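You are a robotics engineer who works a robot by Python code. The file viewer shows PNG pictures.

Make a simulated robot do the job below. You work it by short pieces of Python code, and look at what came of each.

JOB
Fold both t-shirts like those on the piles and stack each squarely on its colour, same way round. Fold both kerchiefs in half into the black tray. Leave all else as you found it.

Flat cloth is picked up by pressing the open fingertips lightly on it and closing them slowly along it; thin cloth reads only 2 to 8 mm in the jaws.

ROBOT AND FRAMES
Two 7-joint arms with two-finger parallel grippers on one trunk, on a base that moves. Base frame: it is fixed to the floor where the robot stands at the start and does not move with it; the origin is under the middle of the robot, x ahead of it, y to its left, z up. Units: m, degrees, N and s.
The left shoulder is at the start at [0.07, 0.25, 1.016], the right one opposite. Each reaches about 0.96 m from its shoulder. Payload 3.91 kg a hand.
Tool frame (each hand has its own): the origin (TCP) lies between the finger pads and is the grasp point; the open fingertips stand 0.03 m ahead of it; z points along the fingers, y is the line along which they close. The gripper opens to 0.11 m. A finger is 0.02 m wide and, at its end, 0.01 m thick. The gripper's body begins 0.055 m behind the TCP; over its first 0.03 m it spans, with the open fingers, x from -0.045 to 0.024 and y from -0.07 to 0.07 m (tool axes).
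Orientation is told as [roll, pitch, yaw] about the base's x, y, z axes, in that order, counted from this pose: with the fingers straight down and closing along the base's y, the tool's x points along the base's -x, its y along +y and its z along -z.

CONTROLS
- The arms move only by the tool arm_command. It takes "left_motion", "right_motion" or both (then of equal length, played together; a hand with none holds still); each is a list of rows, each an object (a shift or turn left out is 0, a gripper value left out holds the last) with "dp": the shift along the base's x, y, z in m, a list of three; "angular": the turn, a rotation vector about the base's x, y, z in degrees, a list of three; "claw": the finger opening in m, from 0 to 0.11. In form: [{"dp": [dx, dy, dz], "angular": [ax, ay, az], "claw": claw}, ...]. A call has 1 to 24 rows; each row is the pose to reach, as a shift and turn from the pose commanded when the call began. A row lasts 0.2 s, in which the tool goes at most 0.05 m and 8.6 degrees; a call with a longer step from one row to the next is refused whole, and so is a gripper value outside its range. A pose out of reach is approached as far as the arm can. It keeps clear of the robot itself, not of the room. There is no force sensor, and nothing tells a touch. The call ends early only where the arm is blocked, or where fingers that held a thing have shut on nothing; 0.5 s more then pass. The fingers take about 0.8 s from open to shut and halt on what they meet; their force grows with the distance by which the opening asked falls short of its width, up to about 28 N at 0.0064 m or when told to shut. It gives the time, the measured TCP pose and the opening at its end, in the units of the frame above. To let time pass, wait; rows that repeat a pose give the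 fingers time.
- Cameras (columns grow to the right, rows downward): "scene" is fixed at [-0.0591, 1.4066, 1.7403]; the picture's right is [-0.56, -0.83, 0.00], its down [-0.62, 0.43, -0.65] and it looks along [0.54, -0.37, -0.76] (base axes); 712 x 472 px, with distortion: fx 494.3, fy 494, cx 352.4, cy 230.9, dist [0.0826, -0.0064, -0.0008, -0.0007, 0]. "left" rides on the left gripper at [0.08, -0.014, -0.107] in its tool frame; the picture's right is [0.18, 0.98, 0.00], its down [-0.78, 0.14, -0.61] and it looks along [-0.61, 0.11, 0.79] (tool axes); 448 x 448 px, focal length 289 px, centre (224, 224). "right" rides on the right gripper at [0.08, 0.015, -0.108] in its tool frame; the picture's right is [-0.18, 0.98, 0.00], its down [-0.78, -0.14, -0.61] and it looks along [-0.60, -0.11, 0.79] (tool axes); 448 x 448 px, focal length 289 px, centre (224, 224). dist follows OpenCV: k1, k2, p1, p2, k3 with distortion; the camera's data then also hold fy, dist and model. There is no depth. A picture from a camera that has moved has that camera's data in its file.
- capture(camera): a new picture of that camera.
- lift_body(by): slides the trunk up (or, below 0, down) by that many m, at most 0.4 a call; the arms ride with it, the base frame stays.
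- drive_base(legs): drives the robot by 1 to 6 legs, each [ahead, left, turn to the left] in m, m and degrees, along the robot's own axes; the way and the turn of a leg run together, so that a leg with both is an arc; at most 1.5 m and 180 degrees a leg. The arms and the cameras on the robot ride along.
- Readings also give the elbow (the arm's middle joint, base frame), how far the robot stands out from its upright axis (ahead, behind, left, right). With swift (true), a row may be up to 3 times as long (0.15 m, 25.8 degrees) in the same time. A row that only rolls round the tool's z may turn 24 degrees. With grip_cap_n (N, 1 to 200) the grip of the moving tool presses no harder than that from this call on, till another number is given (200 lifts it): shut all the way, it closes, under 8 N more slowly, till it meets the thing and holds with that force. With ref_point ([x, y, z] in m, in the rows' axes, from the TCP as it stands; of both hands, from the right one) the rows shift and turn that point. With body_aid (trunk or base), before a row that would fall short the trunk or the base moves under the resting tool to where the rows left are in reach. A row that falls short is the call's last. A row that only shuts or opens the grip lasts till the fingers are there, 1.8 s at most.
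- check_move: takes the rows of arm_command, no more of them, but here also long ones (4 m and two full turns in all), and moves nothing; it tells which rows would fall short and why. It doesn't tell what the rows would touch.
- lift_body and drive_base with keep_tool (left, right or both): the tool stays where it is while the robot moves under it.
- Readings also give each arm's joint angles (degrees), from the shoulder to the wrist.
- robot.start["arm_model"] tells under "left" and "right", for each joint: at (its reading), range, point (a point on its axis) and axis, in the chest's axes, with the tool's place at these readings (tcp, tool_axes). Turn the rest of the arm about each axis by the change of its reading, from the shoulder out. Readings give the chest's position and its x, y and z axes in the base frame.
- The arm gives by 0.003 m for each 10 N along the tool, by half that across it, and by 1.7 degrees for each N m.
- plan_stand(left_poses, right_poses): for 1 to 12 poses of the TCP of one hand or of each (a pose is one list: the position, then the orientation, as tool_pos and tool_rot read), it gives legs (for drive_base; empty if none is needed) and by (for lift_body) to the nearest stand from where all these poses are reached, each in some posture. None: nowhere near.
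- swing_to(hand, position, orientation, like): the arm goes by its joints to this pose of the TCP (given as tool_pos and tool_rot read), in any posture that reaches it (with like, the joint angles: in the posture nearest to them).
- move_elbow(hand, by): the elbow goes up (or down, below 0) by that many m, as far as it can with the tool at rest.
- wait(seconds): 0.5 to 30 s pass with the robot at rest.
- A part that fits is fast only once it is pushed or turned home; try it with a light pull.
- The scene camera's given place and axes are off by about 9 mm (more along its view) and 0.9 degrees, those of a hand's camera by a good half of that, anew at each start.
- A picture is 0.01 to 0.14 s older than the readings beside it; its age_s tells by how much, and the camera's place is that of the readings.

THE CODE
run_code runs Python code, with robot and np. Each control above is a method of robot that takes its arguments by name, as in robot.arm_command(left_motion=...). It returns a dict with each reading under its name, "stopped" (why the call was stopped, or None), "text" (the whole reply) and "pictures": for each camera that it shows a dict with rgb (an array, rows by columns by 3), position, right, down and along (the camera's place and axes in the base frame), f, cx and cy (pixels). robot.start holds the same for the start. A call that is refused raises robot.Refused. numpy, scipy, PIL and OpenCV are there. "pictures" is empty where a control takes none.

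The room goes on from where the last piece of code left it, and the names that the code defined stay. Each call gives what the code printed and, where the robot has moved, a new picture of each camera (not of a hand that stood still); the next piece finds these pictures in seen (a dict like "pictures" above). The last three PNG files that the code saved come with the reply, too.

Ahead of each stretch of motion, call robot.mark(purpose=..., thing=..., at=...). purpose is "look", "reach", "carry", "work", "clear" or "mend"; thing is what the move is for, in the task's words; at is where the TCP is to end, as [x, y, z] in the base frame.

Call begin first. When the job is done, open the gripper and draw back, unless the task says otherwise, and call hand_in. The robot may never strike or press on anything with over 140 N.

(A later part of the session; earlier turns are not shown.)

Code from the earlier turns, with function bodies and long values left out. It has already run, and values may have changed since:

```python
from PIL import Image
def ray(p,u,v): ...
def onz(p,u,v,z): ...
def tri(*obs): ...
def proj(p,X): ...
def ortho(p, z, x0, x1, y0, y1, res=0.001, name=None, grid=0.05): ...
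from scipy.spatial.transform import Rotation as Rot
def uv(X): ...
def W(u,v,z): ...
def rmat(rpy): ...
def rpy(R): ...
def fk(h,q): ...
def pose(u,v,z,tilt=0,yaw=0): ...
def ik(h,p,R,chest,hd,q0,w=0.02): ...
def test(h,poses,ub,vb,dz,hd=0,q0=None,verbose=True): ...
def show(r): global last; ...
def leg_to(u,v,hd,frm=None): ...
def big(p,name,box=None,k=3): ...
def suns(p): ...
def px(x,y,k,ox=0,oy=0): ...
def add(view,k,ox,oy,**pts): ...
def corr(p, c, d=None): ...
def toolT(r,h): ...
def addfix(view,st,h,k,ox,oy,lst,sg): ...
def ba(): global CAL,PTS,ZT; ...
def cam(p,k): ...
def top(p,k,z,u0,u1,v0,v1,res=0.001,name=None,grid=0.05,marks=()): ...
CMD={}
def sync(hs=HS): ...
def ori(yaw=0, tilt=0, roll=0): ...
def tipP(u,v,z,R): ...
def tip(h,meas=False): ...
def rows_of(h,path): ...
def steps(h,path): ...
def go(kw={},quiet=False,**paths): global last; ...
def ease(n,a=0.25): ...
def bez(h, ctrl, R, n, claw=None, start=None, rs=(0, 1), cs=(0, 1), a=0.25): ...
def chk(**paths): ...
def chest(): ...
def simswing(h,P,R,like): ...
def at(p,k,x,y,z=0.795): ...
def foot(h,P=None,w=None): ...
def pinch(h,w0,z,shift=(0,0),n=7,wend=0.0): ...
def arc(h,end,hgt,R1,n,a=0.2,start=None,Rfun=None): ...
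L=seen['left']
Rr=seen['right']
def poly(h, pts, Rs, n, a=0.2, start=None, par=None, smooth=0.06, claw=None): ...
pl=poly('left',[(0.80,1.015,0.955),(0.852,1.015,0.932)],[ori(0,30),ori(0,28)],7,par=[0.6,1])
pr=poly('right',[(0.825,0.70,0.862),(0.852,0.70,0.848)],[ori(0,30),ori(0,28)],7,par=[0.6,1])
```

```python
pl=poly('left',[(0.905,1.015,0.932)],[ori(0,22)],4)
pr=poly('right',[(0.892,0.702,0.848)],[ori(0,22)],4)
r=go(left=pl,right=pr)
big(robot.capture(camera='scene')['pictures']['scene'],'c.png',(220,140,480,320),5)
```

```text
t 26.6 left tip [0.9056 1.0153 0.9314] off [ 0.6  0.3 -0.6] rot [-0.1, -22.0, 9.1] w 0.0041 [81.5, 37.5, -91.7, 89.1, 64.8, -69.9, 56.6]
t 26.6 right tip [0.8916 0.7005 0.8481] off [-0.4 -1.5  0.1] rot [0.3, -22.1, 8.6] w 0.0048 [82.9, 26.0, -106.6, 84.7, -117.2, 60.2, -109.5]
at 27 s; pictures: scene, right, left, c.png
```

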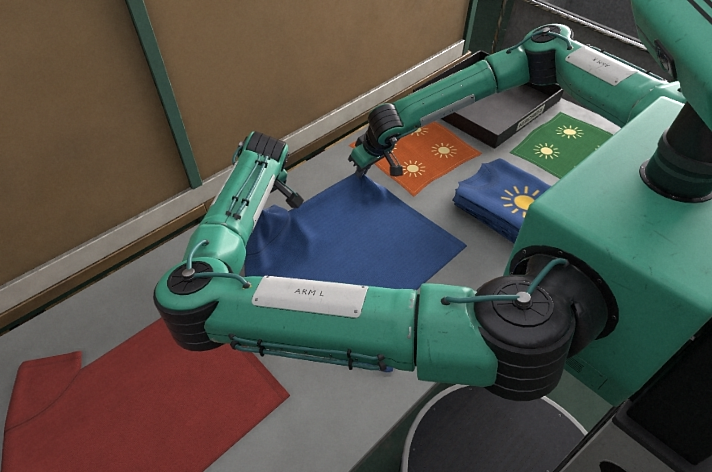

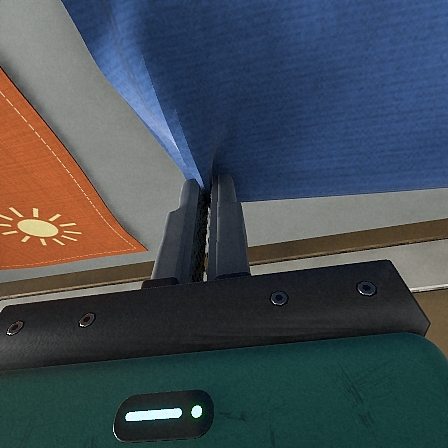

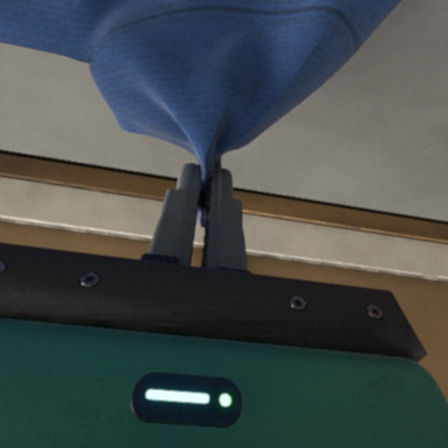

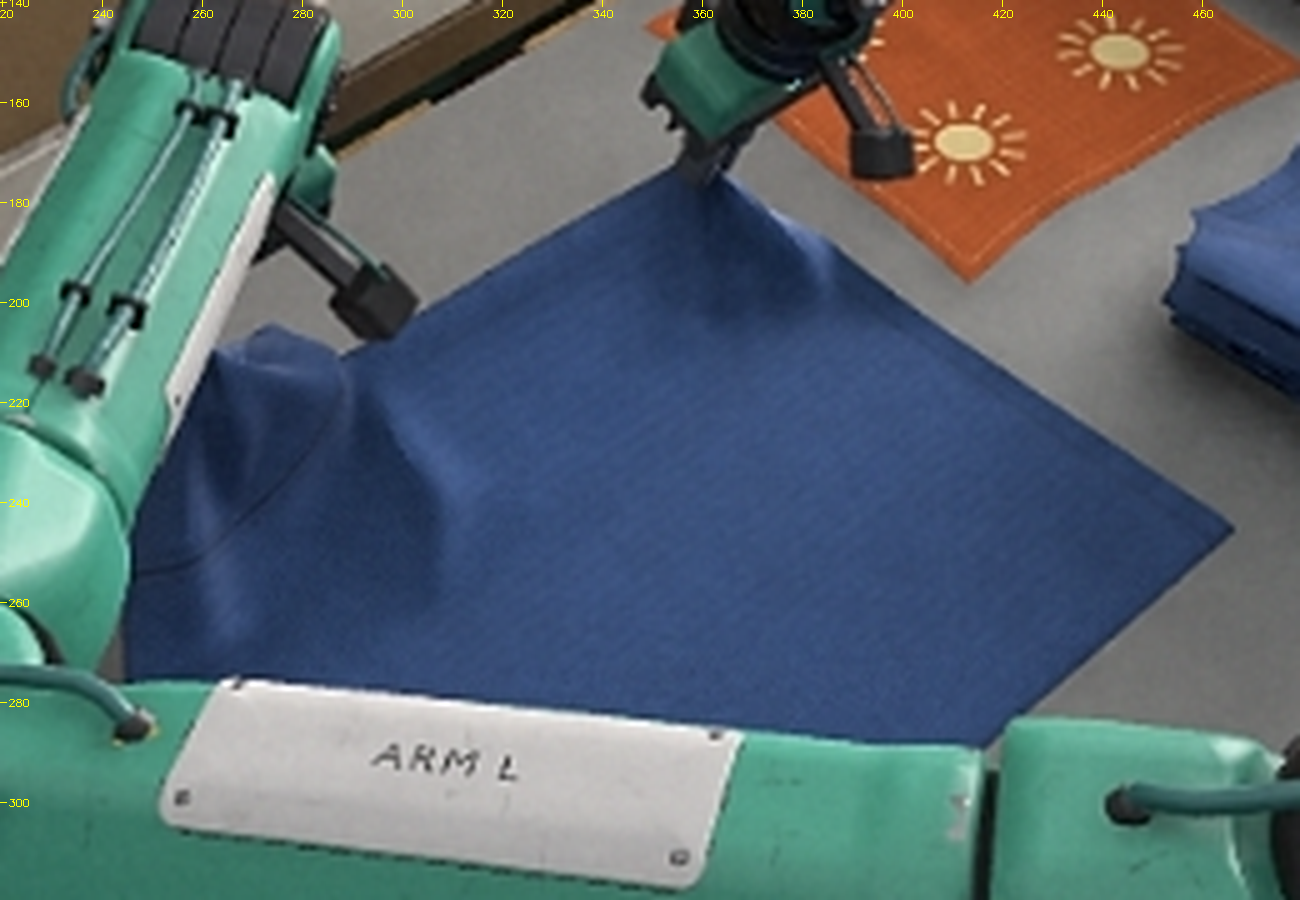

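```python
robot.mark(purpose='work',thing='blue t-shirt, far side fold',at=list(W(0.68,1.015,0.85)))
for tl,te in((55,50),(50,48),(45,45)):
    pl=poly('left',[(0.835,1.015,0.942),(0.705,1.015,0.828)],[ori(0,tl),ori(0,te)],13,par=[0.42,1])
    pr=poly('right',[(0.835,0.702,0.854),(0.782,0.702,0.820)],[ori(0,tl),ori(0,te)],13,par=[0.42,1])
    if chk(left=pl,right=pr):
        r=go(left=pl,right=pr);break
big(robot.capture(camera='scene')['pictures']['scene'],'c.png',(220,140,480,320),5)
```

```text
left 13 max step [0.028 7.555]
right 13 max step [0.016 7.555]
   every row is in reach
t 30.1 left tip [0.7055 1.0151 0.8276] off [ 0.5  0.1 -0.4] rot [-0.2, -50.1, 9.1] w 0.0041 [57.9, 50.5, -103.0, 125.3, -2.6, -74.3, 98.9]
t 30.1 right tip [0.7816 0.7011 0.8208] off [-0.4 -0.9  0.8] rot [0.0, -50.2, 9.0] w 0.0048 [94.1, 16.2, -143.1, 111.1, -164.1, 67.7, -43.6]
at 30 s; pictures: scene, right, left, c.png
```

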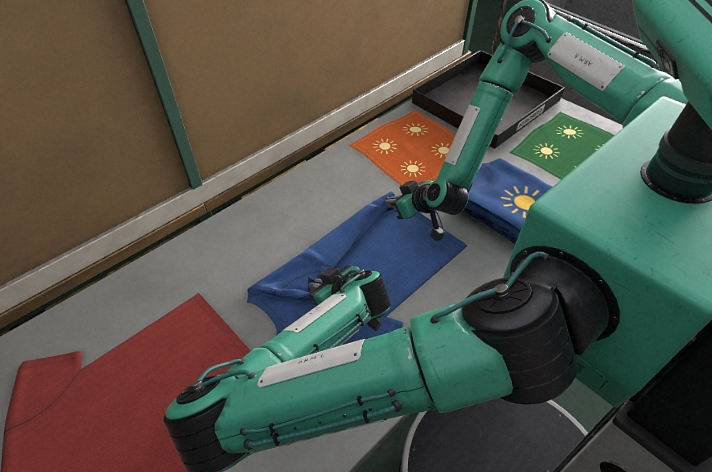

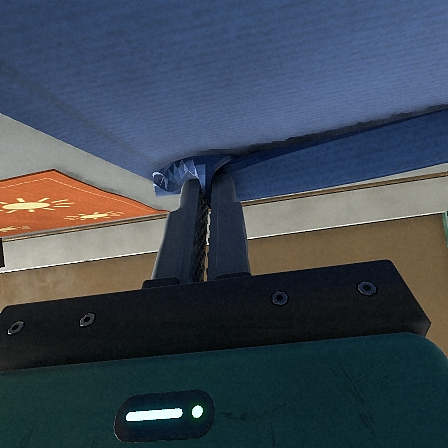

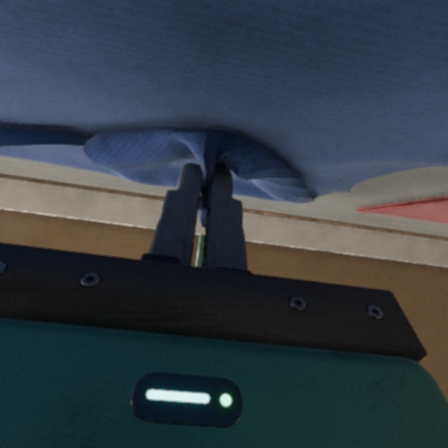

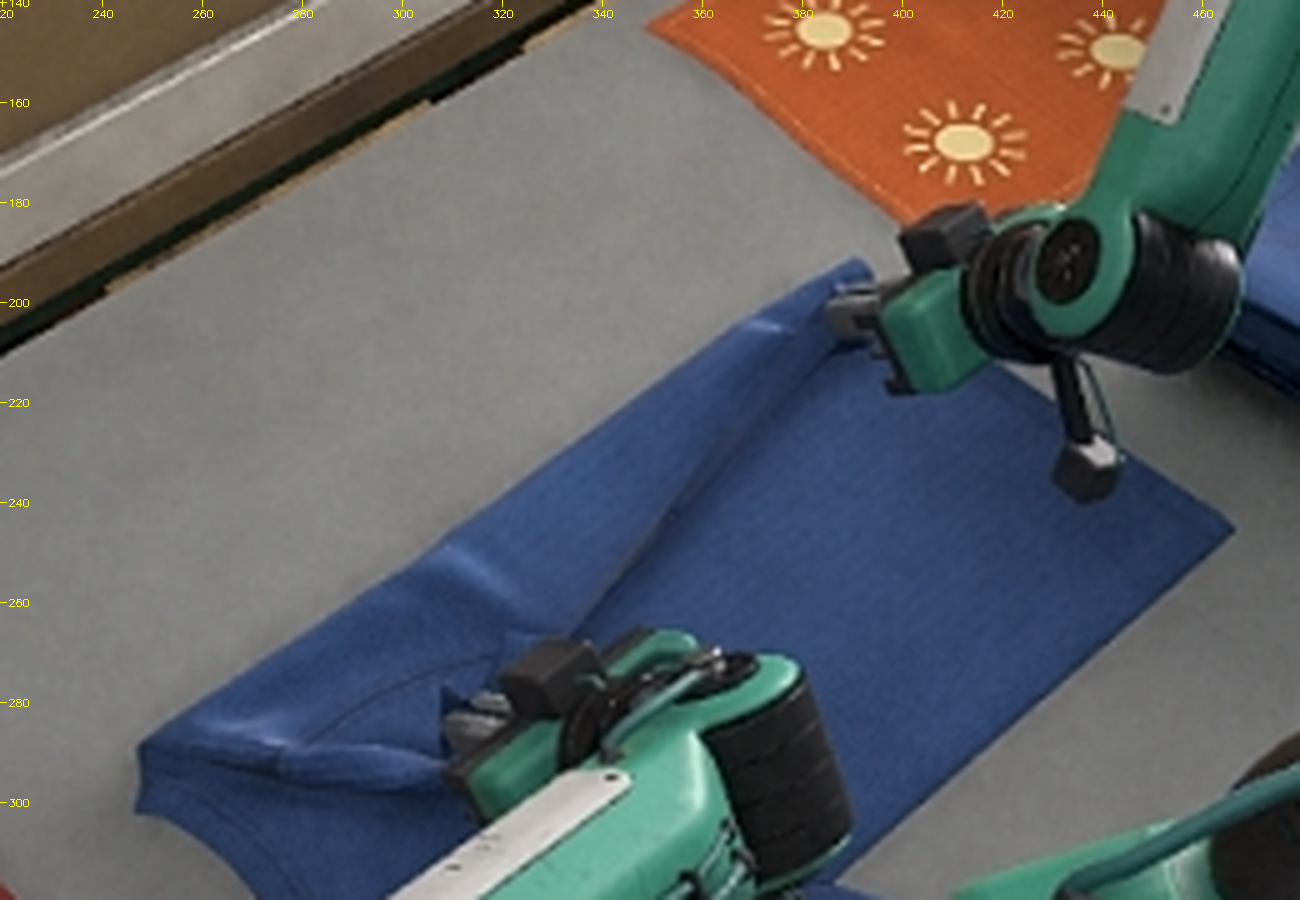

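```python
top(seen['scene'],'S',0.803,0.45,1.0,0.55,1.25,0.0007,'a.png');
```

```text
at 30 s; pictures: a.png
```

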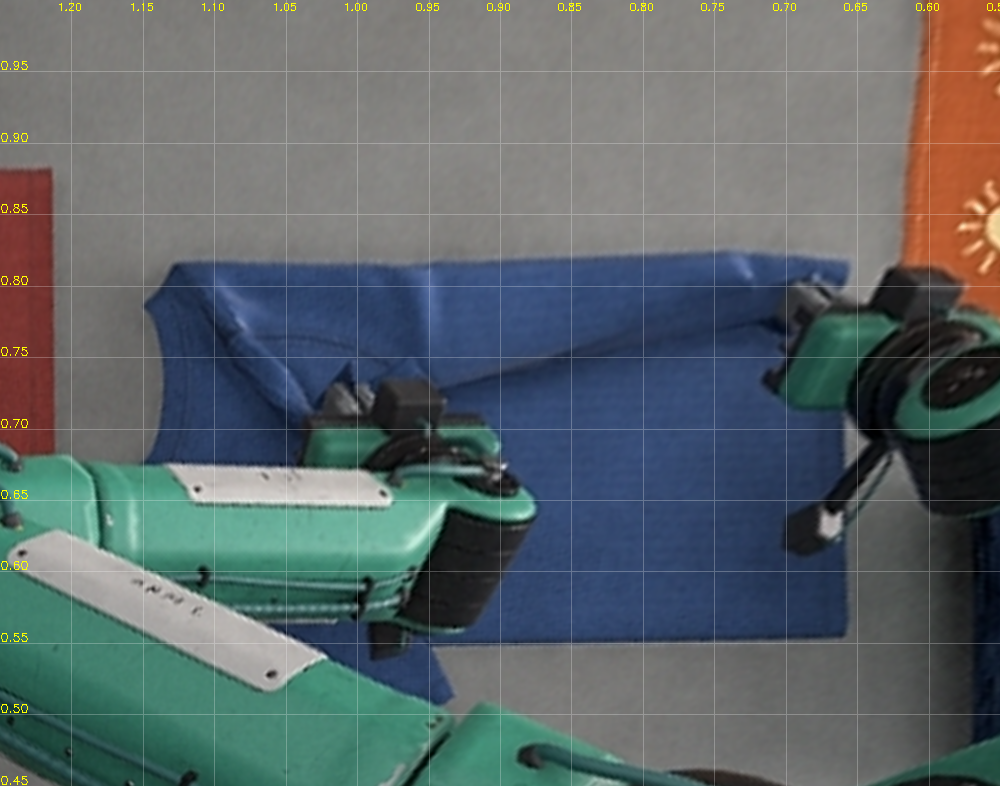

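```python
pl=poly('left',[(0.672,1.015,0.824)],[ori(0,48)],4)
pr=poly('right',[(0.757,0.700,0.817)],[ori(0,48)],4)
pl+=[tipP(0.669,1.015,0.823,ori(0,48))+(0.02,),tipP(0.664,1.015,0.822,ori(0,48))+(0.04,),tipP(0.655,1.015,0.823,ori(0,47))+(0.05,)]
pr+=[tipP(0.754,0.698,0.816,ori(0,48))+(0.02,),tipP(0.749,0.694,0.815,ori(0,48))+(0.04,),tipP(0.740,0.690,0.816,ori(0,47))+(0.05,)]
pl+=bez('left',[(0.61,1.015,0.83),(0.57,1.015,0.875)],ori(0,15),7,claw=0.05,start=pl[-1][:2])
pr+=bez('right',[(0.70,0.685,0.825),(0.62,0.685,0.875)],ori(0,15),7,claw=0.045,start=pr[-1][:2])
if chk(left=pl,right=pr): r=go(left=pl,right=pr)
```

```text
left 14 max step [0.018 6.095]
right 14 max step [0.024 6.095]
   every row is in reach
t 33.4 left tip [0.5704 1.0144 0.8758] off [ 0.4 -0.6  0.8] rot [-0.2, -14.8, 9.0] w 0.0496 [67.7, 54.8, -97.9, 140.0, 46.4, -83.0, 89.4]
t 33.4 right tip [0.6192 0.6836 0.8754] off [-0.8 -1.4  0.4] rot [0.1, -14.9, 8.9] w 0.0456 [96.0, 33.7, -124.6, 130.3, -123.8, 66.4, -73.6]
at 33 s; pictures: scene, right, left
```

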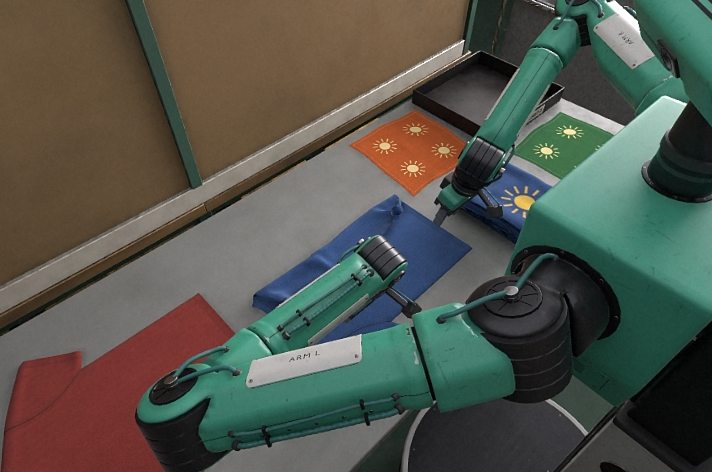

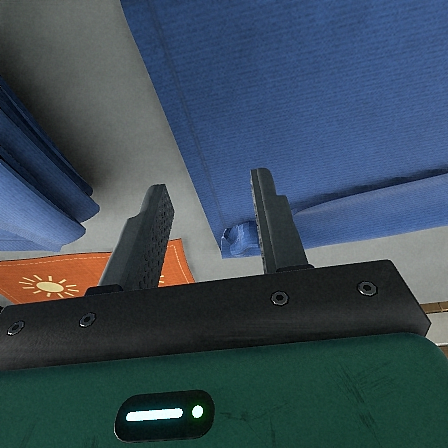

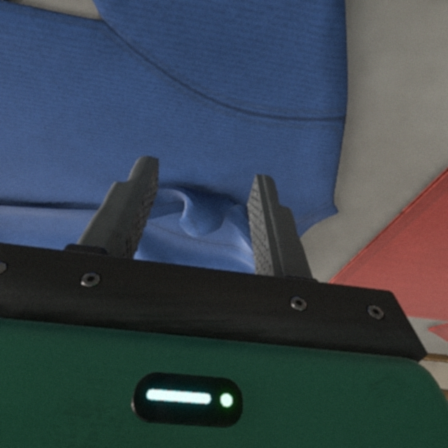

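```python
top(seen['scene'],'S',0.80,0.4,0.95,0.55,1.25,0.0007,'a.png');big(seen['scene'],'c.png',(220,160,480,340),5)
a=top(seen['left'],'L',0.8,0.42,0.87,0.85,1.2,0.0006,grid=0.05);b=top(seen['right'],'R',0.8,0.42,0.87,0.55,0.95,0.0006,grid=0.05)
Image.fromarray(np.hstack([a[:750],b[:750]])).save('b.png')
```

```text
at 33 s; pictures: a.png, c.png, b.png
```

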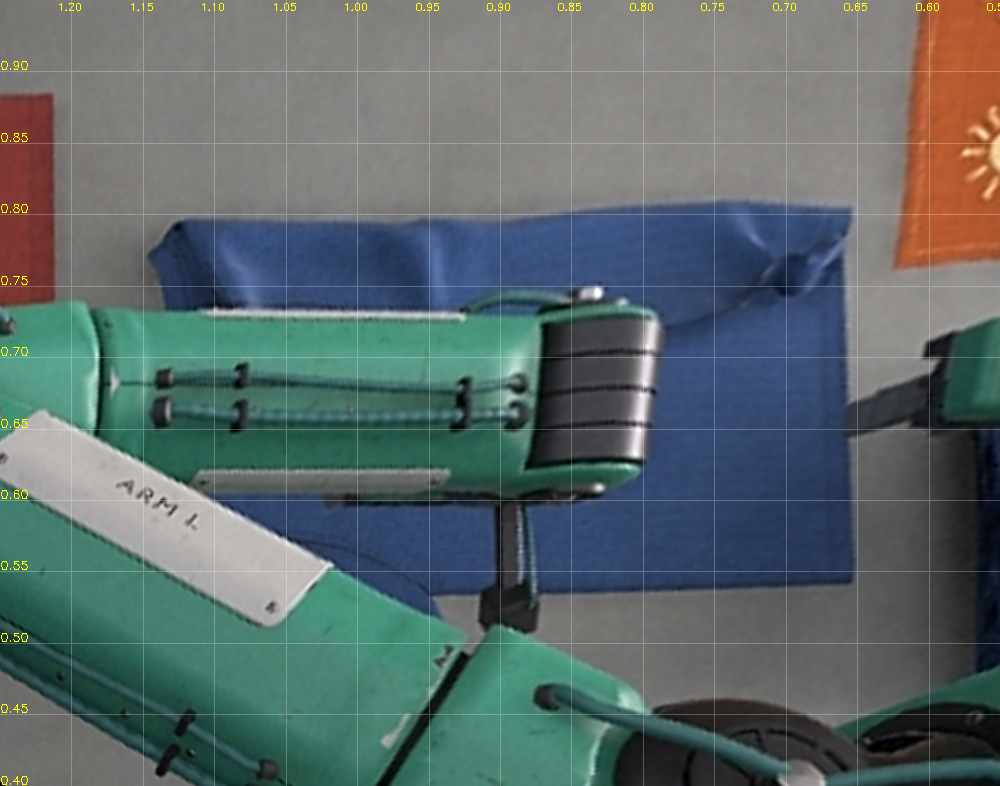

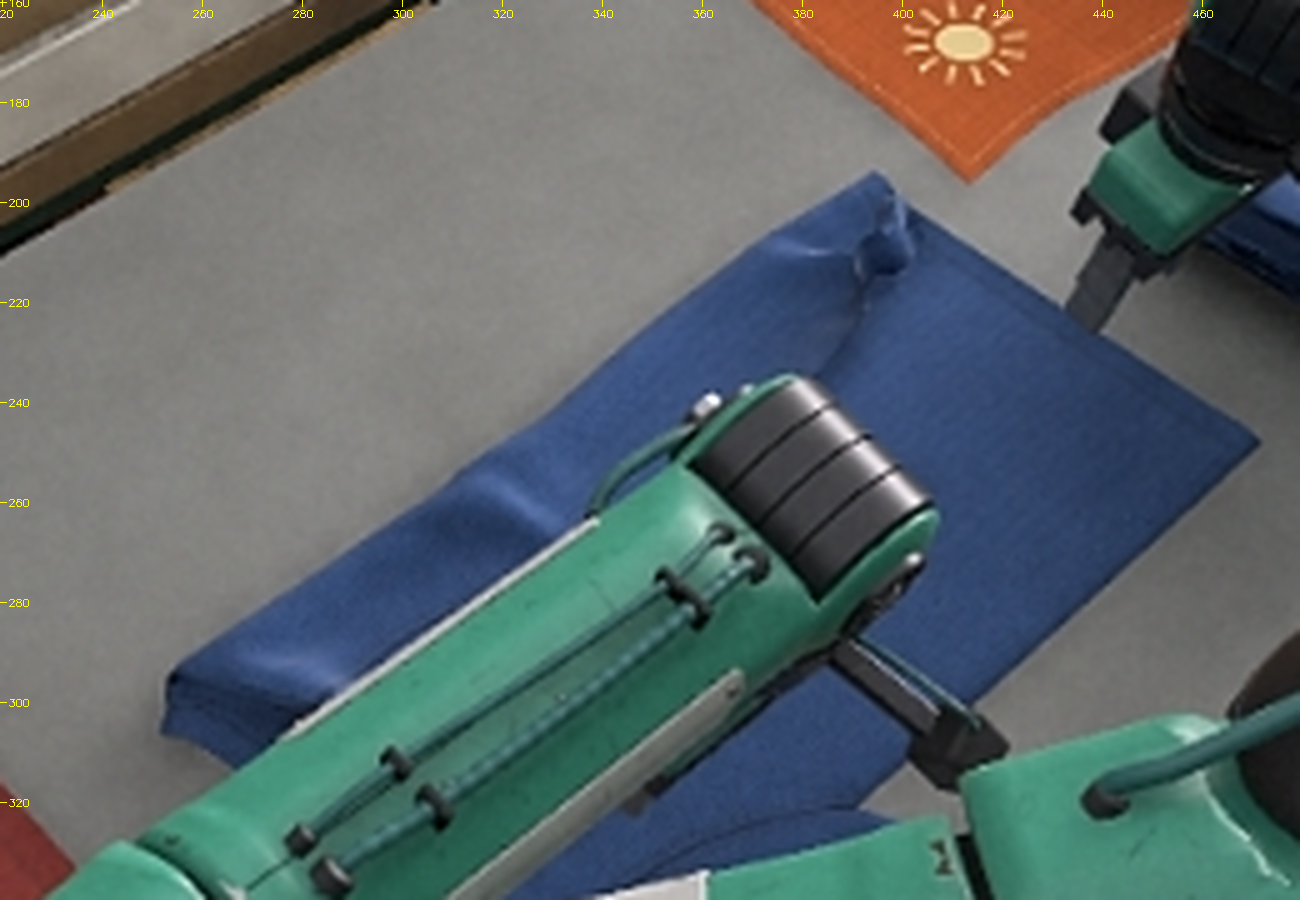

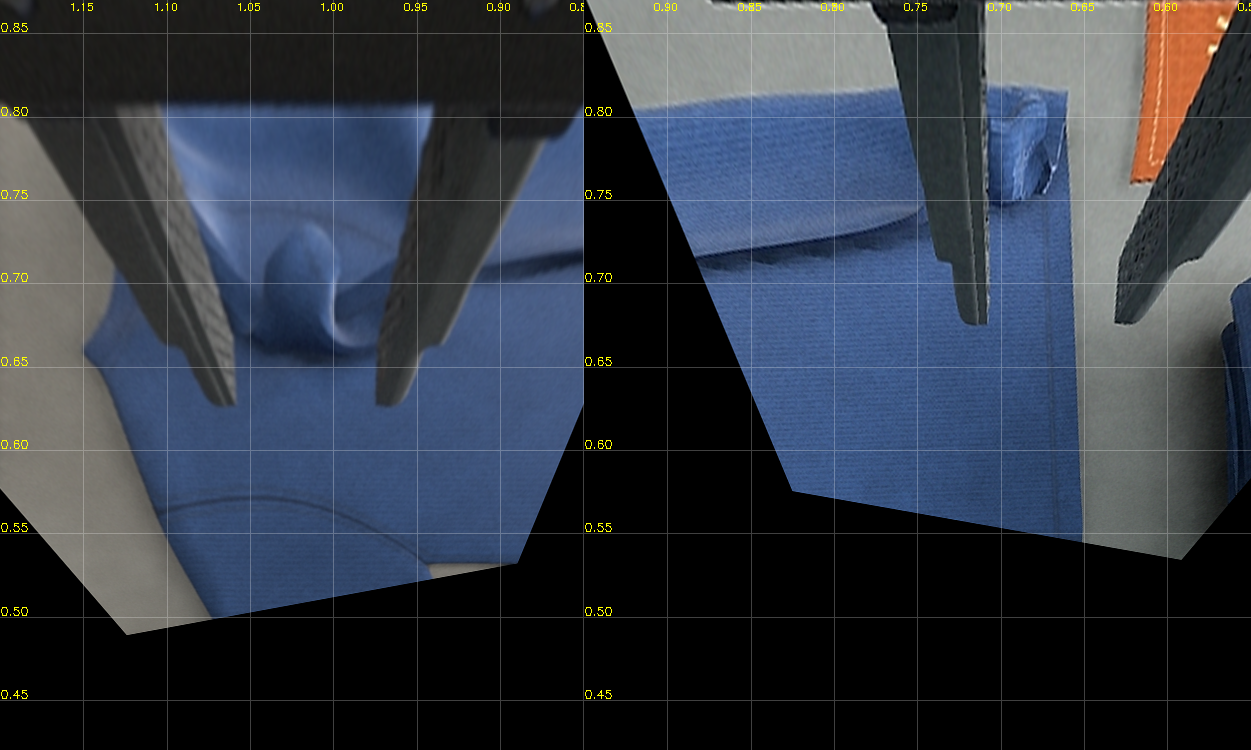

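```python
for t0 in(30,20,10):
    pl=[tipP(0.50,1.02,0.85,ori(0,t0)),tipP(0.455,1.02,0.82,ori(0,t0)),tipP(0.455,1.02,0.80,ori(0,t0)),tipP(0.50,1.02,0.85,ori(0,t0-12)),tipP(0.55,1.02,0.895,ori(0,t0-25)),tipP(0.607,1.02,0.94,ori(0,-20)),tipP(0.68,1.02,0.88,ori(0,-40)),tipP(0.745,1.02,0.825,ori(0,-50))]
    pr=[tipP(0.58,0.68,0.85,ori(0,t0)),tipP(0.56,0.68,0.82,ori(0,t0)),tipP(0.56,0.68,0.80,ori(0,t0)),tipP(0.575,0.69,0.82,ori(0,t0-12)),tipP(0.59,0.69,0.835,ori(0,t0-25)),tipP(0.617,0.69,0.855,ori(0,-20)),tipP(0.64,0.69,0.84,ori(0,-40)),tipP(0.665,0.69,0.82,ori(0,-50))]
    chk(left=pl,right=pr)
for ub,dz in((0.183,0.28),(0.14,0.24),(0.12,0.2)):
    print(ub,dz)
    test('left',[pose(0.44,1.02,0.826,30),pose(0.48,1.02,0.88,15),pose(0.617,1.02,0.968,-20),pose(0.768,1.02,0.844,-50)],ub,0.817,dz,q0=last['left_joint angles'])
    test('right',[pose(0.545,0.68,0.826,30),pose(0.688,0.69,0.84,-50)],ub,0.817,dz,q0=last['right_joint angles'])
```

```text
left 8 max step [ 0.105 25.   ]
right 8 max step [ 0.055 25.   ]
   left hand would fall short: row 1, 2, 3, 4 (row 1: joint 4 at its end (1 is at the shoulder); short by 0.056 m and 11.0 degrees; another posture of the arm reaches the last pose; with body_aid the robot looks for a place from which the rows are in reach)
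left 8 max step [ 0.105 20.   ]
right 8 max step [ 0.05 20.  ]
   left hand would fall short: row 1, 2, 3, 4 (row 1: joint 4 at its end (1 is at the shoulder); short by 0.042 m and 3.0 degrees; another posture of the arm reaches the last pose; with body_aid the robot looks for a place from which the rows are in reach)
left 8 max step [ 0.105 20.   ]
right 8 max step [ 0.045 20.   ]
   left hand would fall short: row 1, 2 (row 1: joint 4 at its end (1 is at the shoulder); short by 0.011 m and 1.0 degrees; another posture of the arm reaches the last pose; with body_aid the robot looks for a place from which the rows are in reach)
0.183 0.28
l [0.44  1.02  0.826] [ 15.  55. -88. 136. -13. -81.  91.] err 0.000 0.0 margin 8 elb [0.32 1.38 1.06]
l [0.48 1.02 0.88] [ 37.  56. -89. 141.  23. -85.  87.] err 0.000 0.0 margin 3 elb [0.39 1.39 1.11]
l [0.617 1.02  0.968] [ 78.  47. -99. 113.  94. -85.  65.] err 0.000 0.0 margin 30 elb [0.53 1.35 1.24]
l [0.768 1.02  0.844] [  70.   13. -113.   37.  120. -105.   22.] err 0.000 0.0 margin 10 elb [0.62 1.14 1.16]
r [0.545 0.68  0.826] [  79.   21. -143.  127. -164.   77.  -44.] err 0.000 0.0 margin 0 elb [0.62 0.43 1.21]
r [0.688 0.69  0.84 ] [  70.   17. -111.   61.  -59.   95. -140.] err 0.000 0.0 margin 20 elb [0.61 0.47 1.16]
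0.14 0.24
l [0.44  1.02  0.826] [ 26.  56. -89. 140.  -3. -84.  90.] err 0.000 0.0 margin 4 elb [0.31 1.39 1.04]
l [0.48 1.02 0.88] [ 52.  56. -93. 140.  35. -84.  88.] err 0.000 0.0 margin 4 elb [0.39 1.39 1.11]
l [0.617 1.02  0.968] [  86.   45. -102.  107.  101.  -86.   61.] err 0.000 0.0 margin 29 elb [0.5  1.33 1.23]
l [0.768 1.02  0.844] [  71.    5. -114.   20.  120. -113.   14.] err 0.000 0.0 margin 2 elb [0.58 1.08 1.12]
r [0.545 0.68  0.826] [  70.   36. -121.  127. -161.   79.  -68.] err 0.000 0.0 margin 3 elb [0.52 0.34 1.13]
r [0.688 0.69  0.84 ] [  74.   14. -111.   54.  -57.  100. -143.] err 0.000 0.0 margin 15 elb [0.58 0.49 1.14]
0.12 0.2
l [0.44  1.02  0.826] [ 36.  57. -91. 144.   5. -87.  91.] err 0.000 0.0 margin 0 elb [0.33 1.39 1.03]
l [0.48 1.02 0.88] [ 63.  56. -96. 142.  44. -84.  89.] err 0.000 0.0 margin 2 elb [0.4  1.39 1.11]
l [0.617 1.02  0.968] [  92.   44. -104.  105.  106.  -88.   59.] err 0.000 0.0 margin 27 elb [0.49 1.33 1.22]
l [0.768 1.02  0.844] [  76.    1. -141.   14.  145. -115.    9.] err 0.000 0.1 margin 0 elb [0.57 1.06 1.11]
r [0.545 0.68  0.826] [  74.   38. -117.  130. -155.   80.  -72.] err 0.000 0.0 margin 9 elb [0.5  0.33 1.12]
r [0.688 0.69  0.84 ] [  78.   13. -113.   53.  -53.  103. -144.] err 0.000 0.0 margin 12 elb [0.57 0.49 1.13]
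at 33 s; pictures: scene
```

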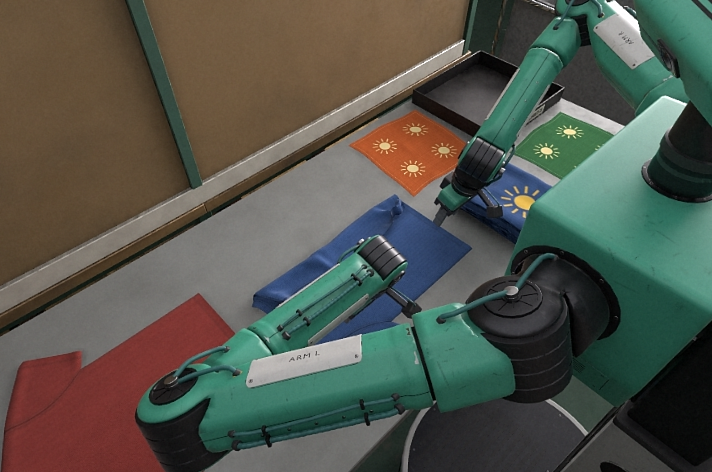

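```python
robot.mark(purpose='reach',thing='blue t-shirt, near sleeve and hem corner',at=list(W(0.44,1.02,0.826)))
show(robot.lift_body(by=0.08,keep_tool='both'));sync()
for t0 in(30,25,20):
    pl=bez('left',[(0.50,1.02,0.86),(0.455,1.02,0.825)],ori(0,t0),7,claw=0.035)
    pr=bez('right',[(0.57,0.677,0.86),(0.555,0.677,0.825)],ori(0,t0),7,claw=0.03)
    l2=pl+[tipP(0.455,1.02,0.80,ori(0,t0)),tipP(0.50,1.02,0.85,ori(0,t0-12)),tipP(0.55,1.02,0.895,ori(0,t0-25)),tipP(0.607,1.02,0.94,ori(0,-20)),tipP(0.68,1.02,0.88,ori(0,-40)),tipP(0.745,1.02,0.825,ori(0,-50)),tipP(0.77,1.02,0.825,ori(0,-45))]
    r2=pr+[tipP(0.56,0.68,0.80,ori(0,t0)),tipP(0.575,0.69,0.82,ori(0,t0-12)),tipP(0.59,0.69,0.835,ori(0,t0-25)),tipP(0.617,0.69,0.855,ori(0,-20)),tipP(0.64,0.69,0.84,ori(0,-40)),tipP(0.665,0.69,0.82,ori(0,-50)),tipP(0.69,0.69,0.82,ori(0,-50))]
    if chk(left=l2,right=r2):
        go(left=pl,right=pr);print(t0);break
```

```text
t 35.3 stopped None
  left [0.5623 1.0148 0.9036] [0.1, -15.0, 8.9] w 0.0496 [59.9, 52.5, -102.7, 132.5, 35.3, -77.0, 90.0]
  right [0.6119 0.6835 0.9047] [0.0, -14.9, 8.9] w 0.0456 [87.2, 31.1, -128.4, 123.7, -133.7, 63.3, -70.9]
  base [0.1828 0.8165] 9.0 chest z 1.3155
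left 14 max step [ 0.105 25.   ]
right 14 max step [ 0.044 25.   ]
   every row is in reach
t 37.3 left tip [0.4551 1.0197 0.826 ] off [ 0.1 -0.3  1. ] rot [-0.1, -29.9, 9.3] w 0.0347 [40.3, 52.4, -115.8, 138.0, -10.3, -85.7, 106.7]
t 37.3 right tip [0.5539 0.6767 0.8252] off [-1.1 -0.3  0.2] rot [0.2, -29.9, 8.9] w 0.0306 [81.8, 18.2, -146.5, 128.7, -164.0, 76.8, -38.3]
30
at 37 s; pictures: scene, right, left
```

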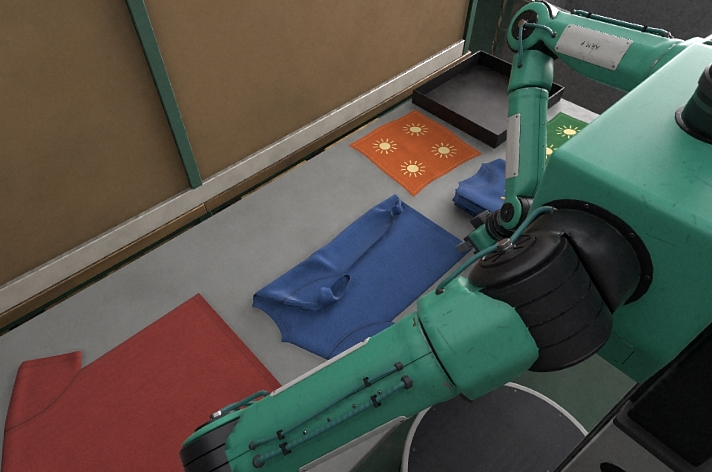

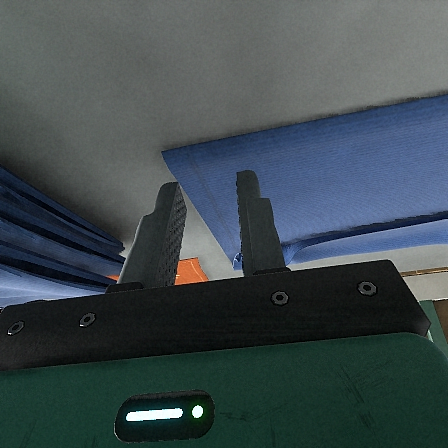

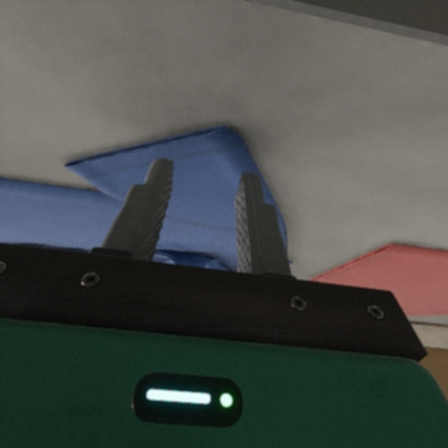

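```python
top(seen['scene'],'S',0.803,0.45,0.9,0.55,1.25,0.0006,'a.png')
a=top(seen['left'],'L',0.802,0.40,0.58,0.91,1.11,0.0003,grid=0.02,marks=foot('left'))
b=top(seen['right'],'R',0.796,0.48,0.66,0.58,0.78,0.0003,grid=0.02,marks=foot('right'))
Image.fromarray(np.hstack([a[:600],b[:600]])).save('b.png')
big(seen['right'],'c.png',(0,130,250,330),5)
for z in(0.795,0.8,0.805): print(at(seen['left'],'L',224,126,z),at(seen['left'],'L',65,164,z),at(seen['right'],'R',162,151,z))
```

```text
[0.4456 1.0255 0.795 ] [0.5155 0.9184 0.795 ] [0.5498 0.6504 0.795 ]
[0.4398 1.025  0.8   ] [0.5065 0.9228 0.8   ] [0.5436 0.6526 0.8   ]
[0.434  1.0245 0.805 ] [0.4975 0.9272 0.805 ] [0.5373 0.6547 0.805 ]
at 37 s; pictures: a.png, b.png, c.png
```

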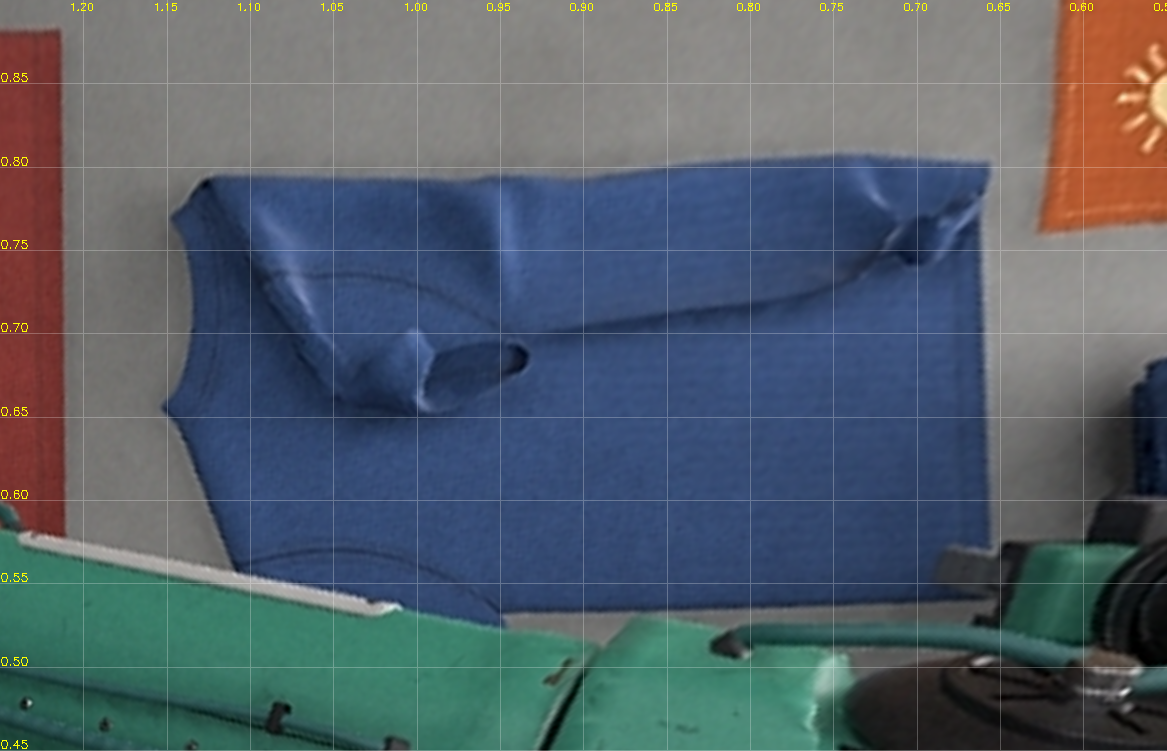

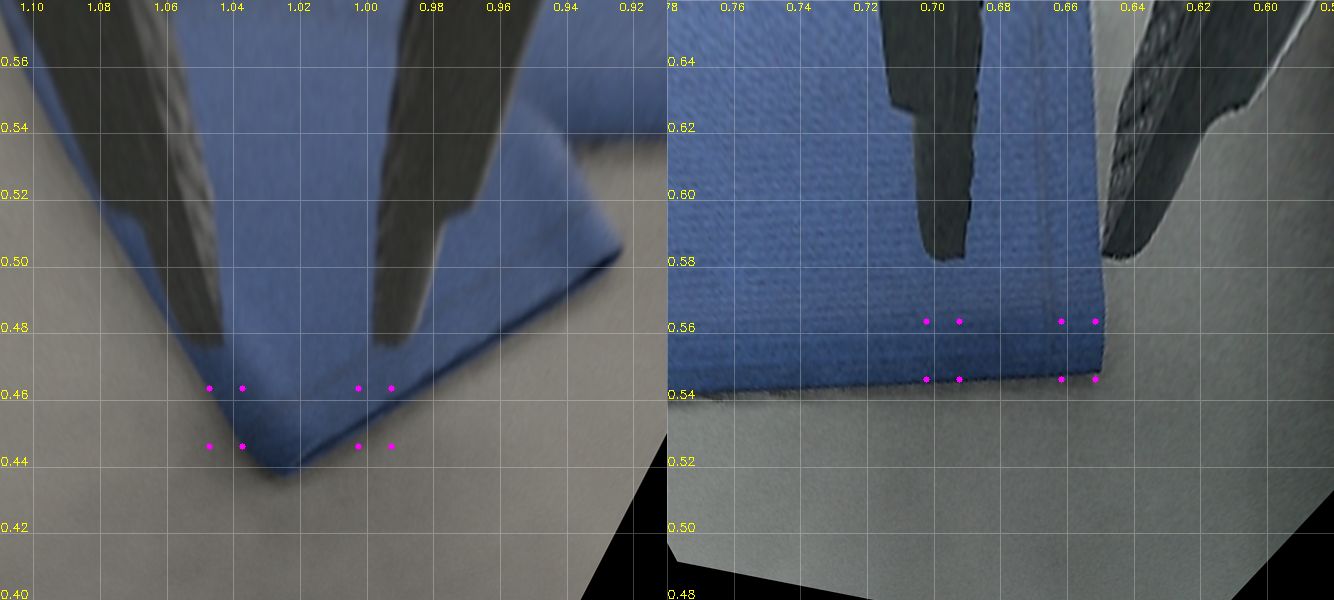

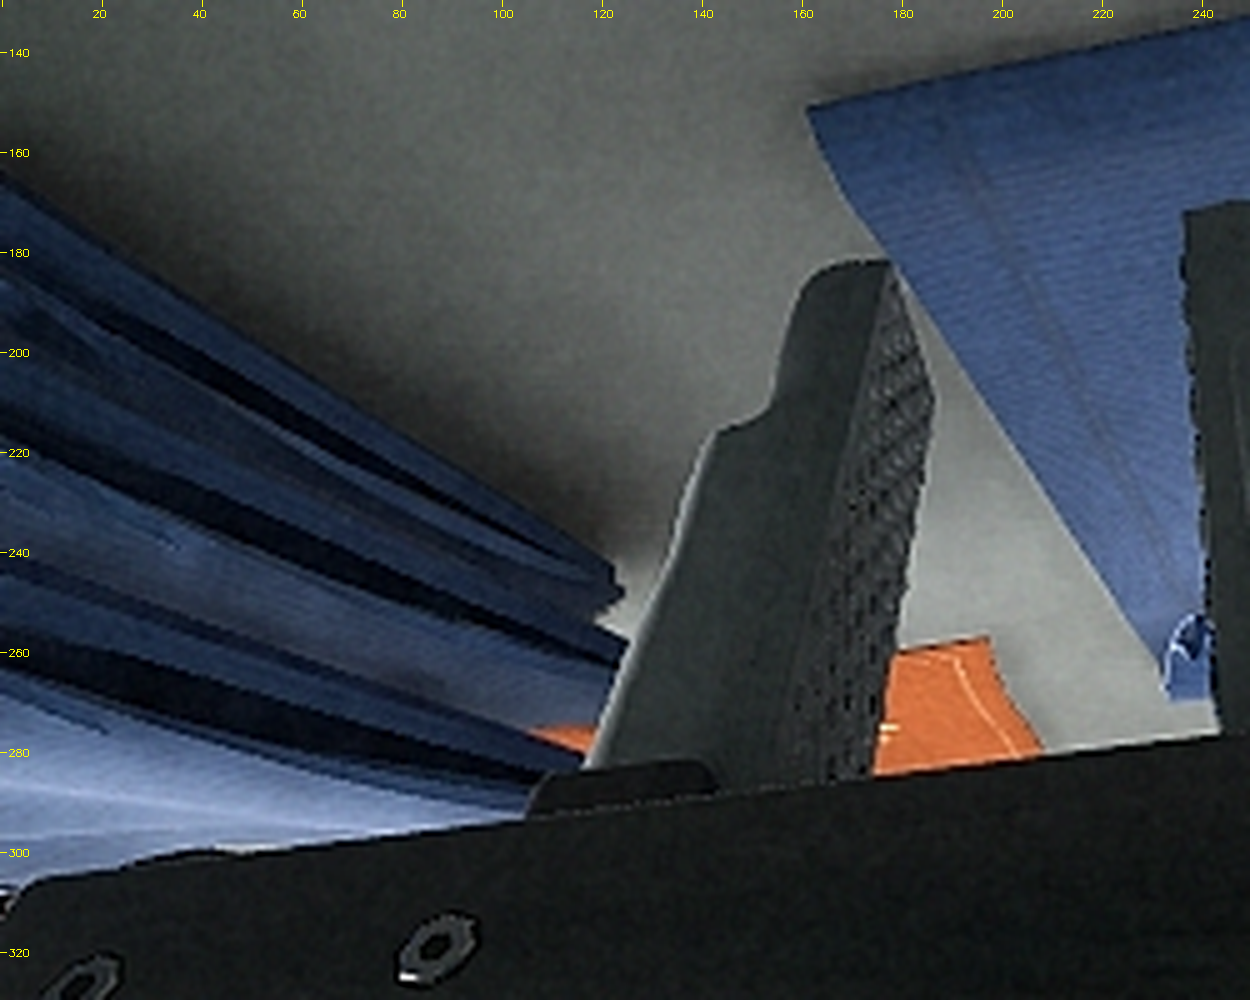

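```python
r=go(left=bez('left',[(0.465,1.020,0.803)],ori(0,30),3),right=bez('right',[(0.563,0.675,0.801)],ori(0,30),3))
```

```text
t 38.4 left tip [0.4632 1.0193 0.8085] off [-1.8 -0.7  5.5] rot [-0.5, -30.3, 9.5] w 0.0343 [39.8, 51.8, -115.0, 134.6, -10.5, -82.7, 107.0]
t 38.4 right tip [0.5618 0.6769 0.8045] off [-1.2  1.9  3.5] rot [-0.3, -29.7, 9.2] w 0.0303 [80.1, 17.8, -146.7, 124.7, -164.2, 74.4, -39.0]
at 38 s; pictures: scene, right, left
```

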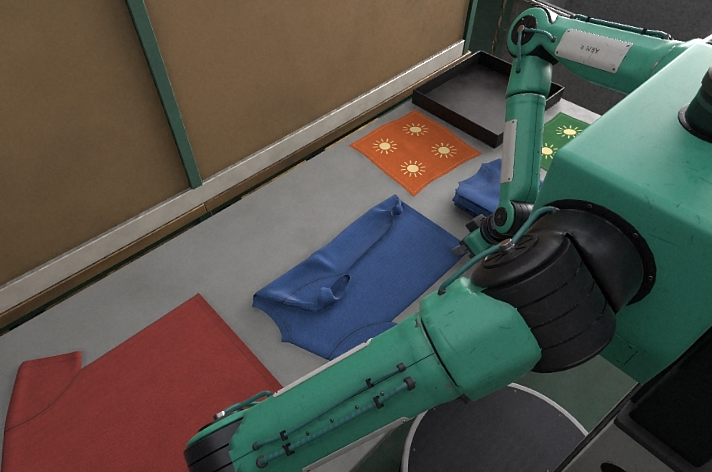

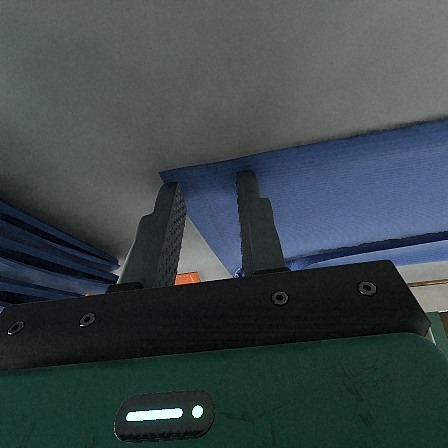

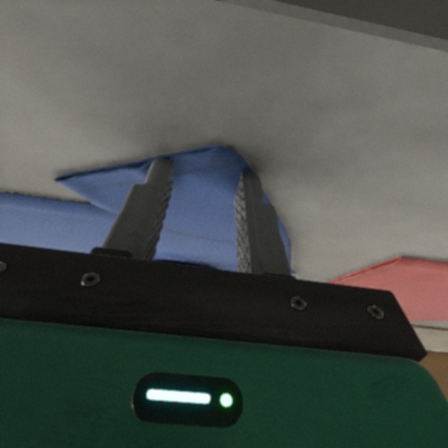

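```python
robot.mark(purpose='work',thing='blue t-shirt, near side fold',at=list(W(0.77,1.02,0.845)))
pl=pinch('left',0.035,0.805,n=5);pr=pinch('right',0.03,0.801,(0,0.008),n=4)
pl+=pl[-1:]*2;pr+=pr[-1:]*3
r=go(left=pl,right=pr)
```

```text
t 39.8 left tip [0.4647 1.0187 0.8087] off [-0.3 -1.3  3.7] rot [-0.6, -30.0, 9.2] w 0.0031 [39.9, 52.0, -114.8, 134.7, -10.1, -82.3, 106.6]
t 39.8 right tip [0.5625 0.6828 0.8048] off [-0.5 -0.2  3.8] rot [-0.5, -30.2, 9.2] w 0.0031 [80.0, 16.5, -146.6, 124.5, -163.6, 75.4, -38.3]
at 40 s; pictures: scene, right, left
```

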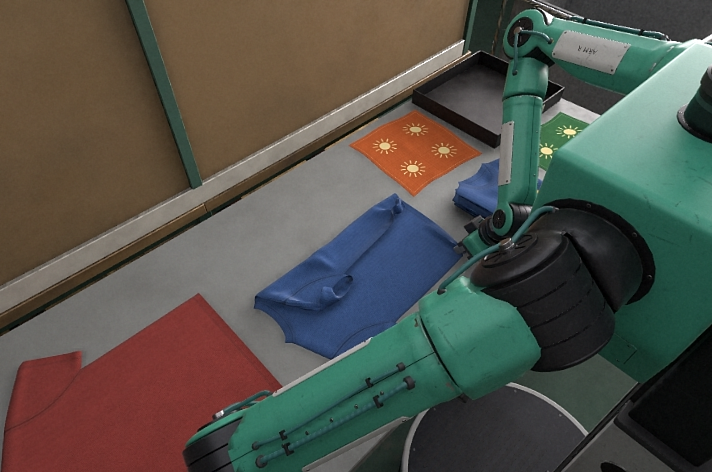

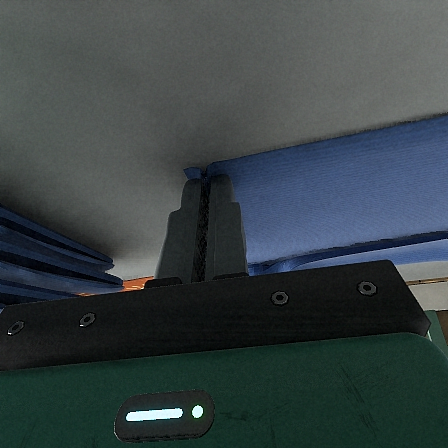

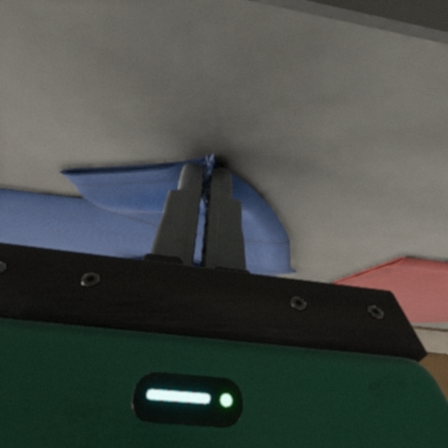

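```python
pl=poly('left',[(0.525,1.02,0.875),(0.60,1.02,0.938),(0.705,1.02,0.842)],[ori(0,3),ori(0,-25),ori(0,-50)],17,par=[0.28,0.58,1],smooth=0.05)
pr=poly('right',[(0.583,0.684,0.826),(0.61,0.685,0.846),(0.636,0.685,0.821)],[ori(0,3),ori(0,-25),ori(0,-50)],17,par=[0.28,0.58,1],smooth=0.05)
if chk(left=pl,right=pr): r=go(left=pl,right=pr)
sc=robot.capture(camera='scene')['pictures']['scene']
big(sc,'c.png',(220,160,480,360),5);top(sc,'S',0.803,0.45,0.9,0.55,1.25,0.0006,'a.png');
```

```text
left 17 max step [0.027 7.09 ]
right 17 max step [0.011 7.09 ]
   every row is in reach
t 43.7 left tip [0.7051 1.0193 0.842 ] off [ 0.1 -0.7  0. ] rot [-0.2, 49.9, 8.7] w 0.0031 [64.6, 22.6, -95.9, 55.2, 106.6, -105.6, 33.6]
t 43.7 right tip [0.6351 0.6855 0.8211] off [-0.9  0.5  0.1] rot [0.1, 49.9, 9.2] w 0.0031 [70.7, 19.4, -114.8, 68.2, -58.6, 89.0, -138.0]
at 44 s; pictures: scene, right, left, c.png, a.png
```

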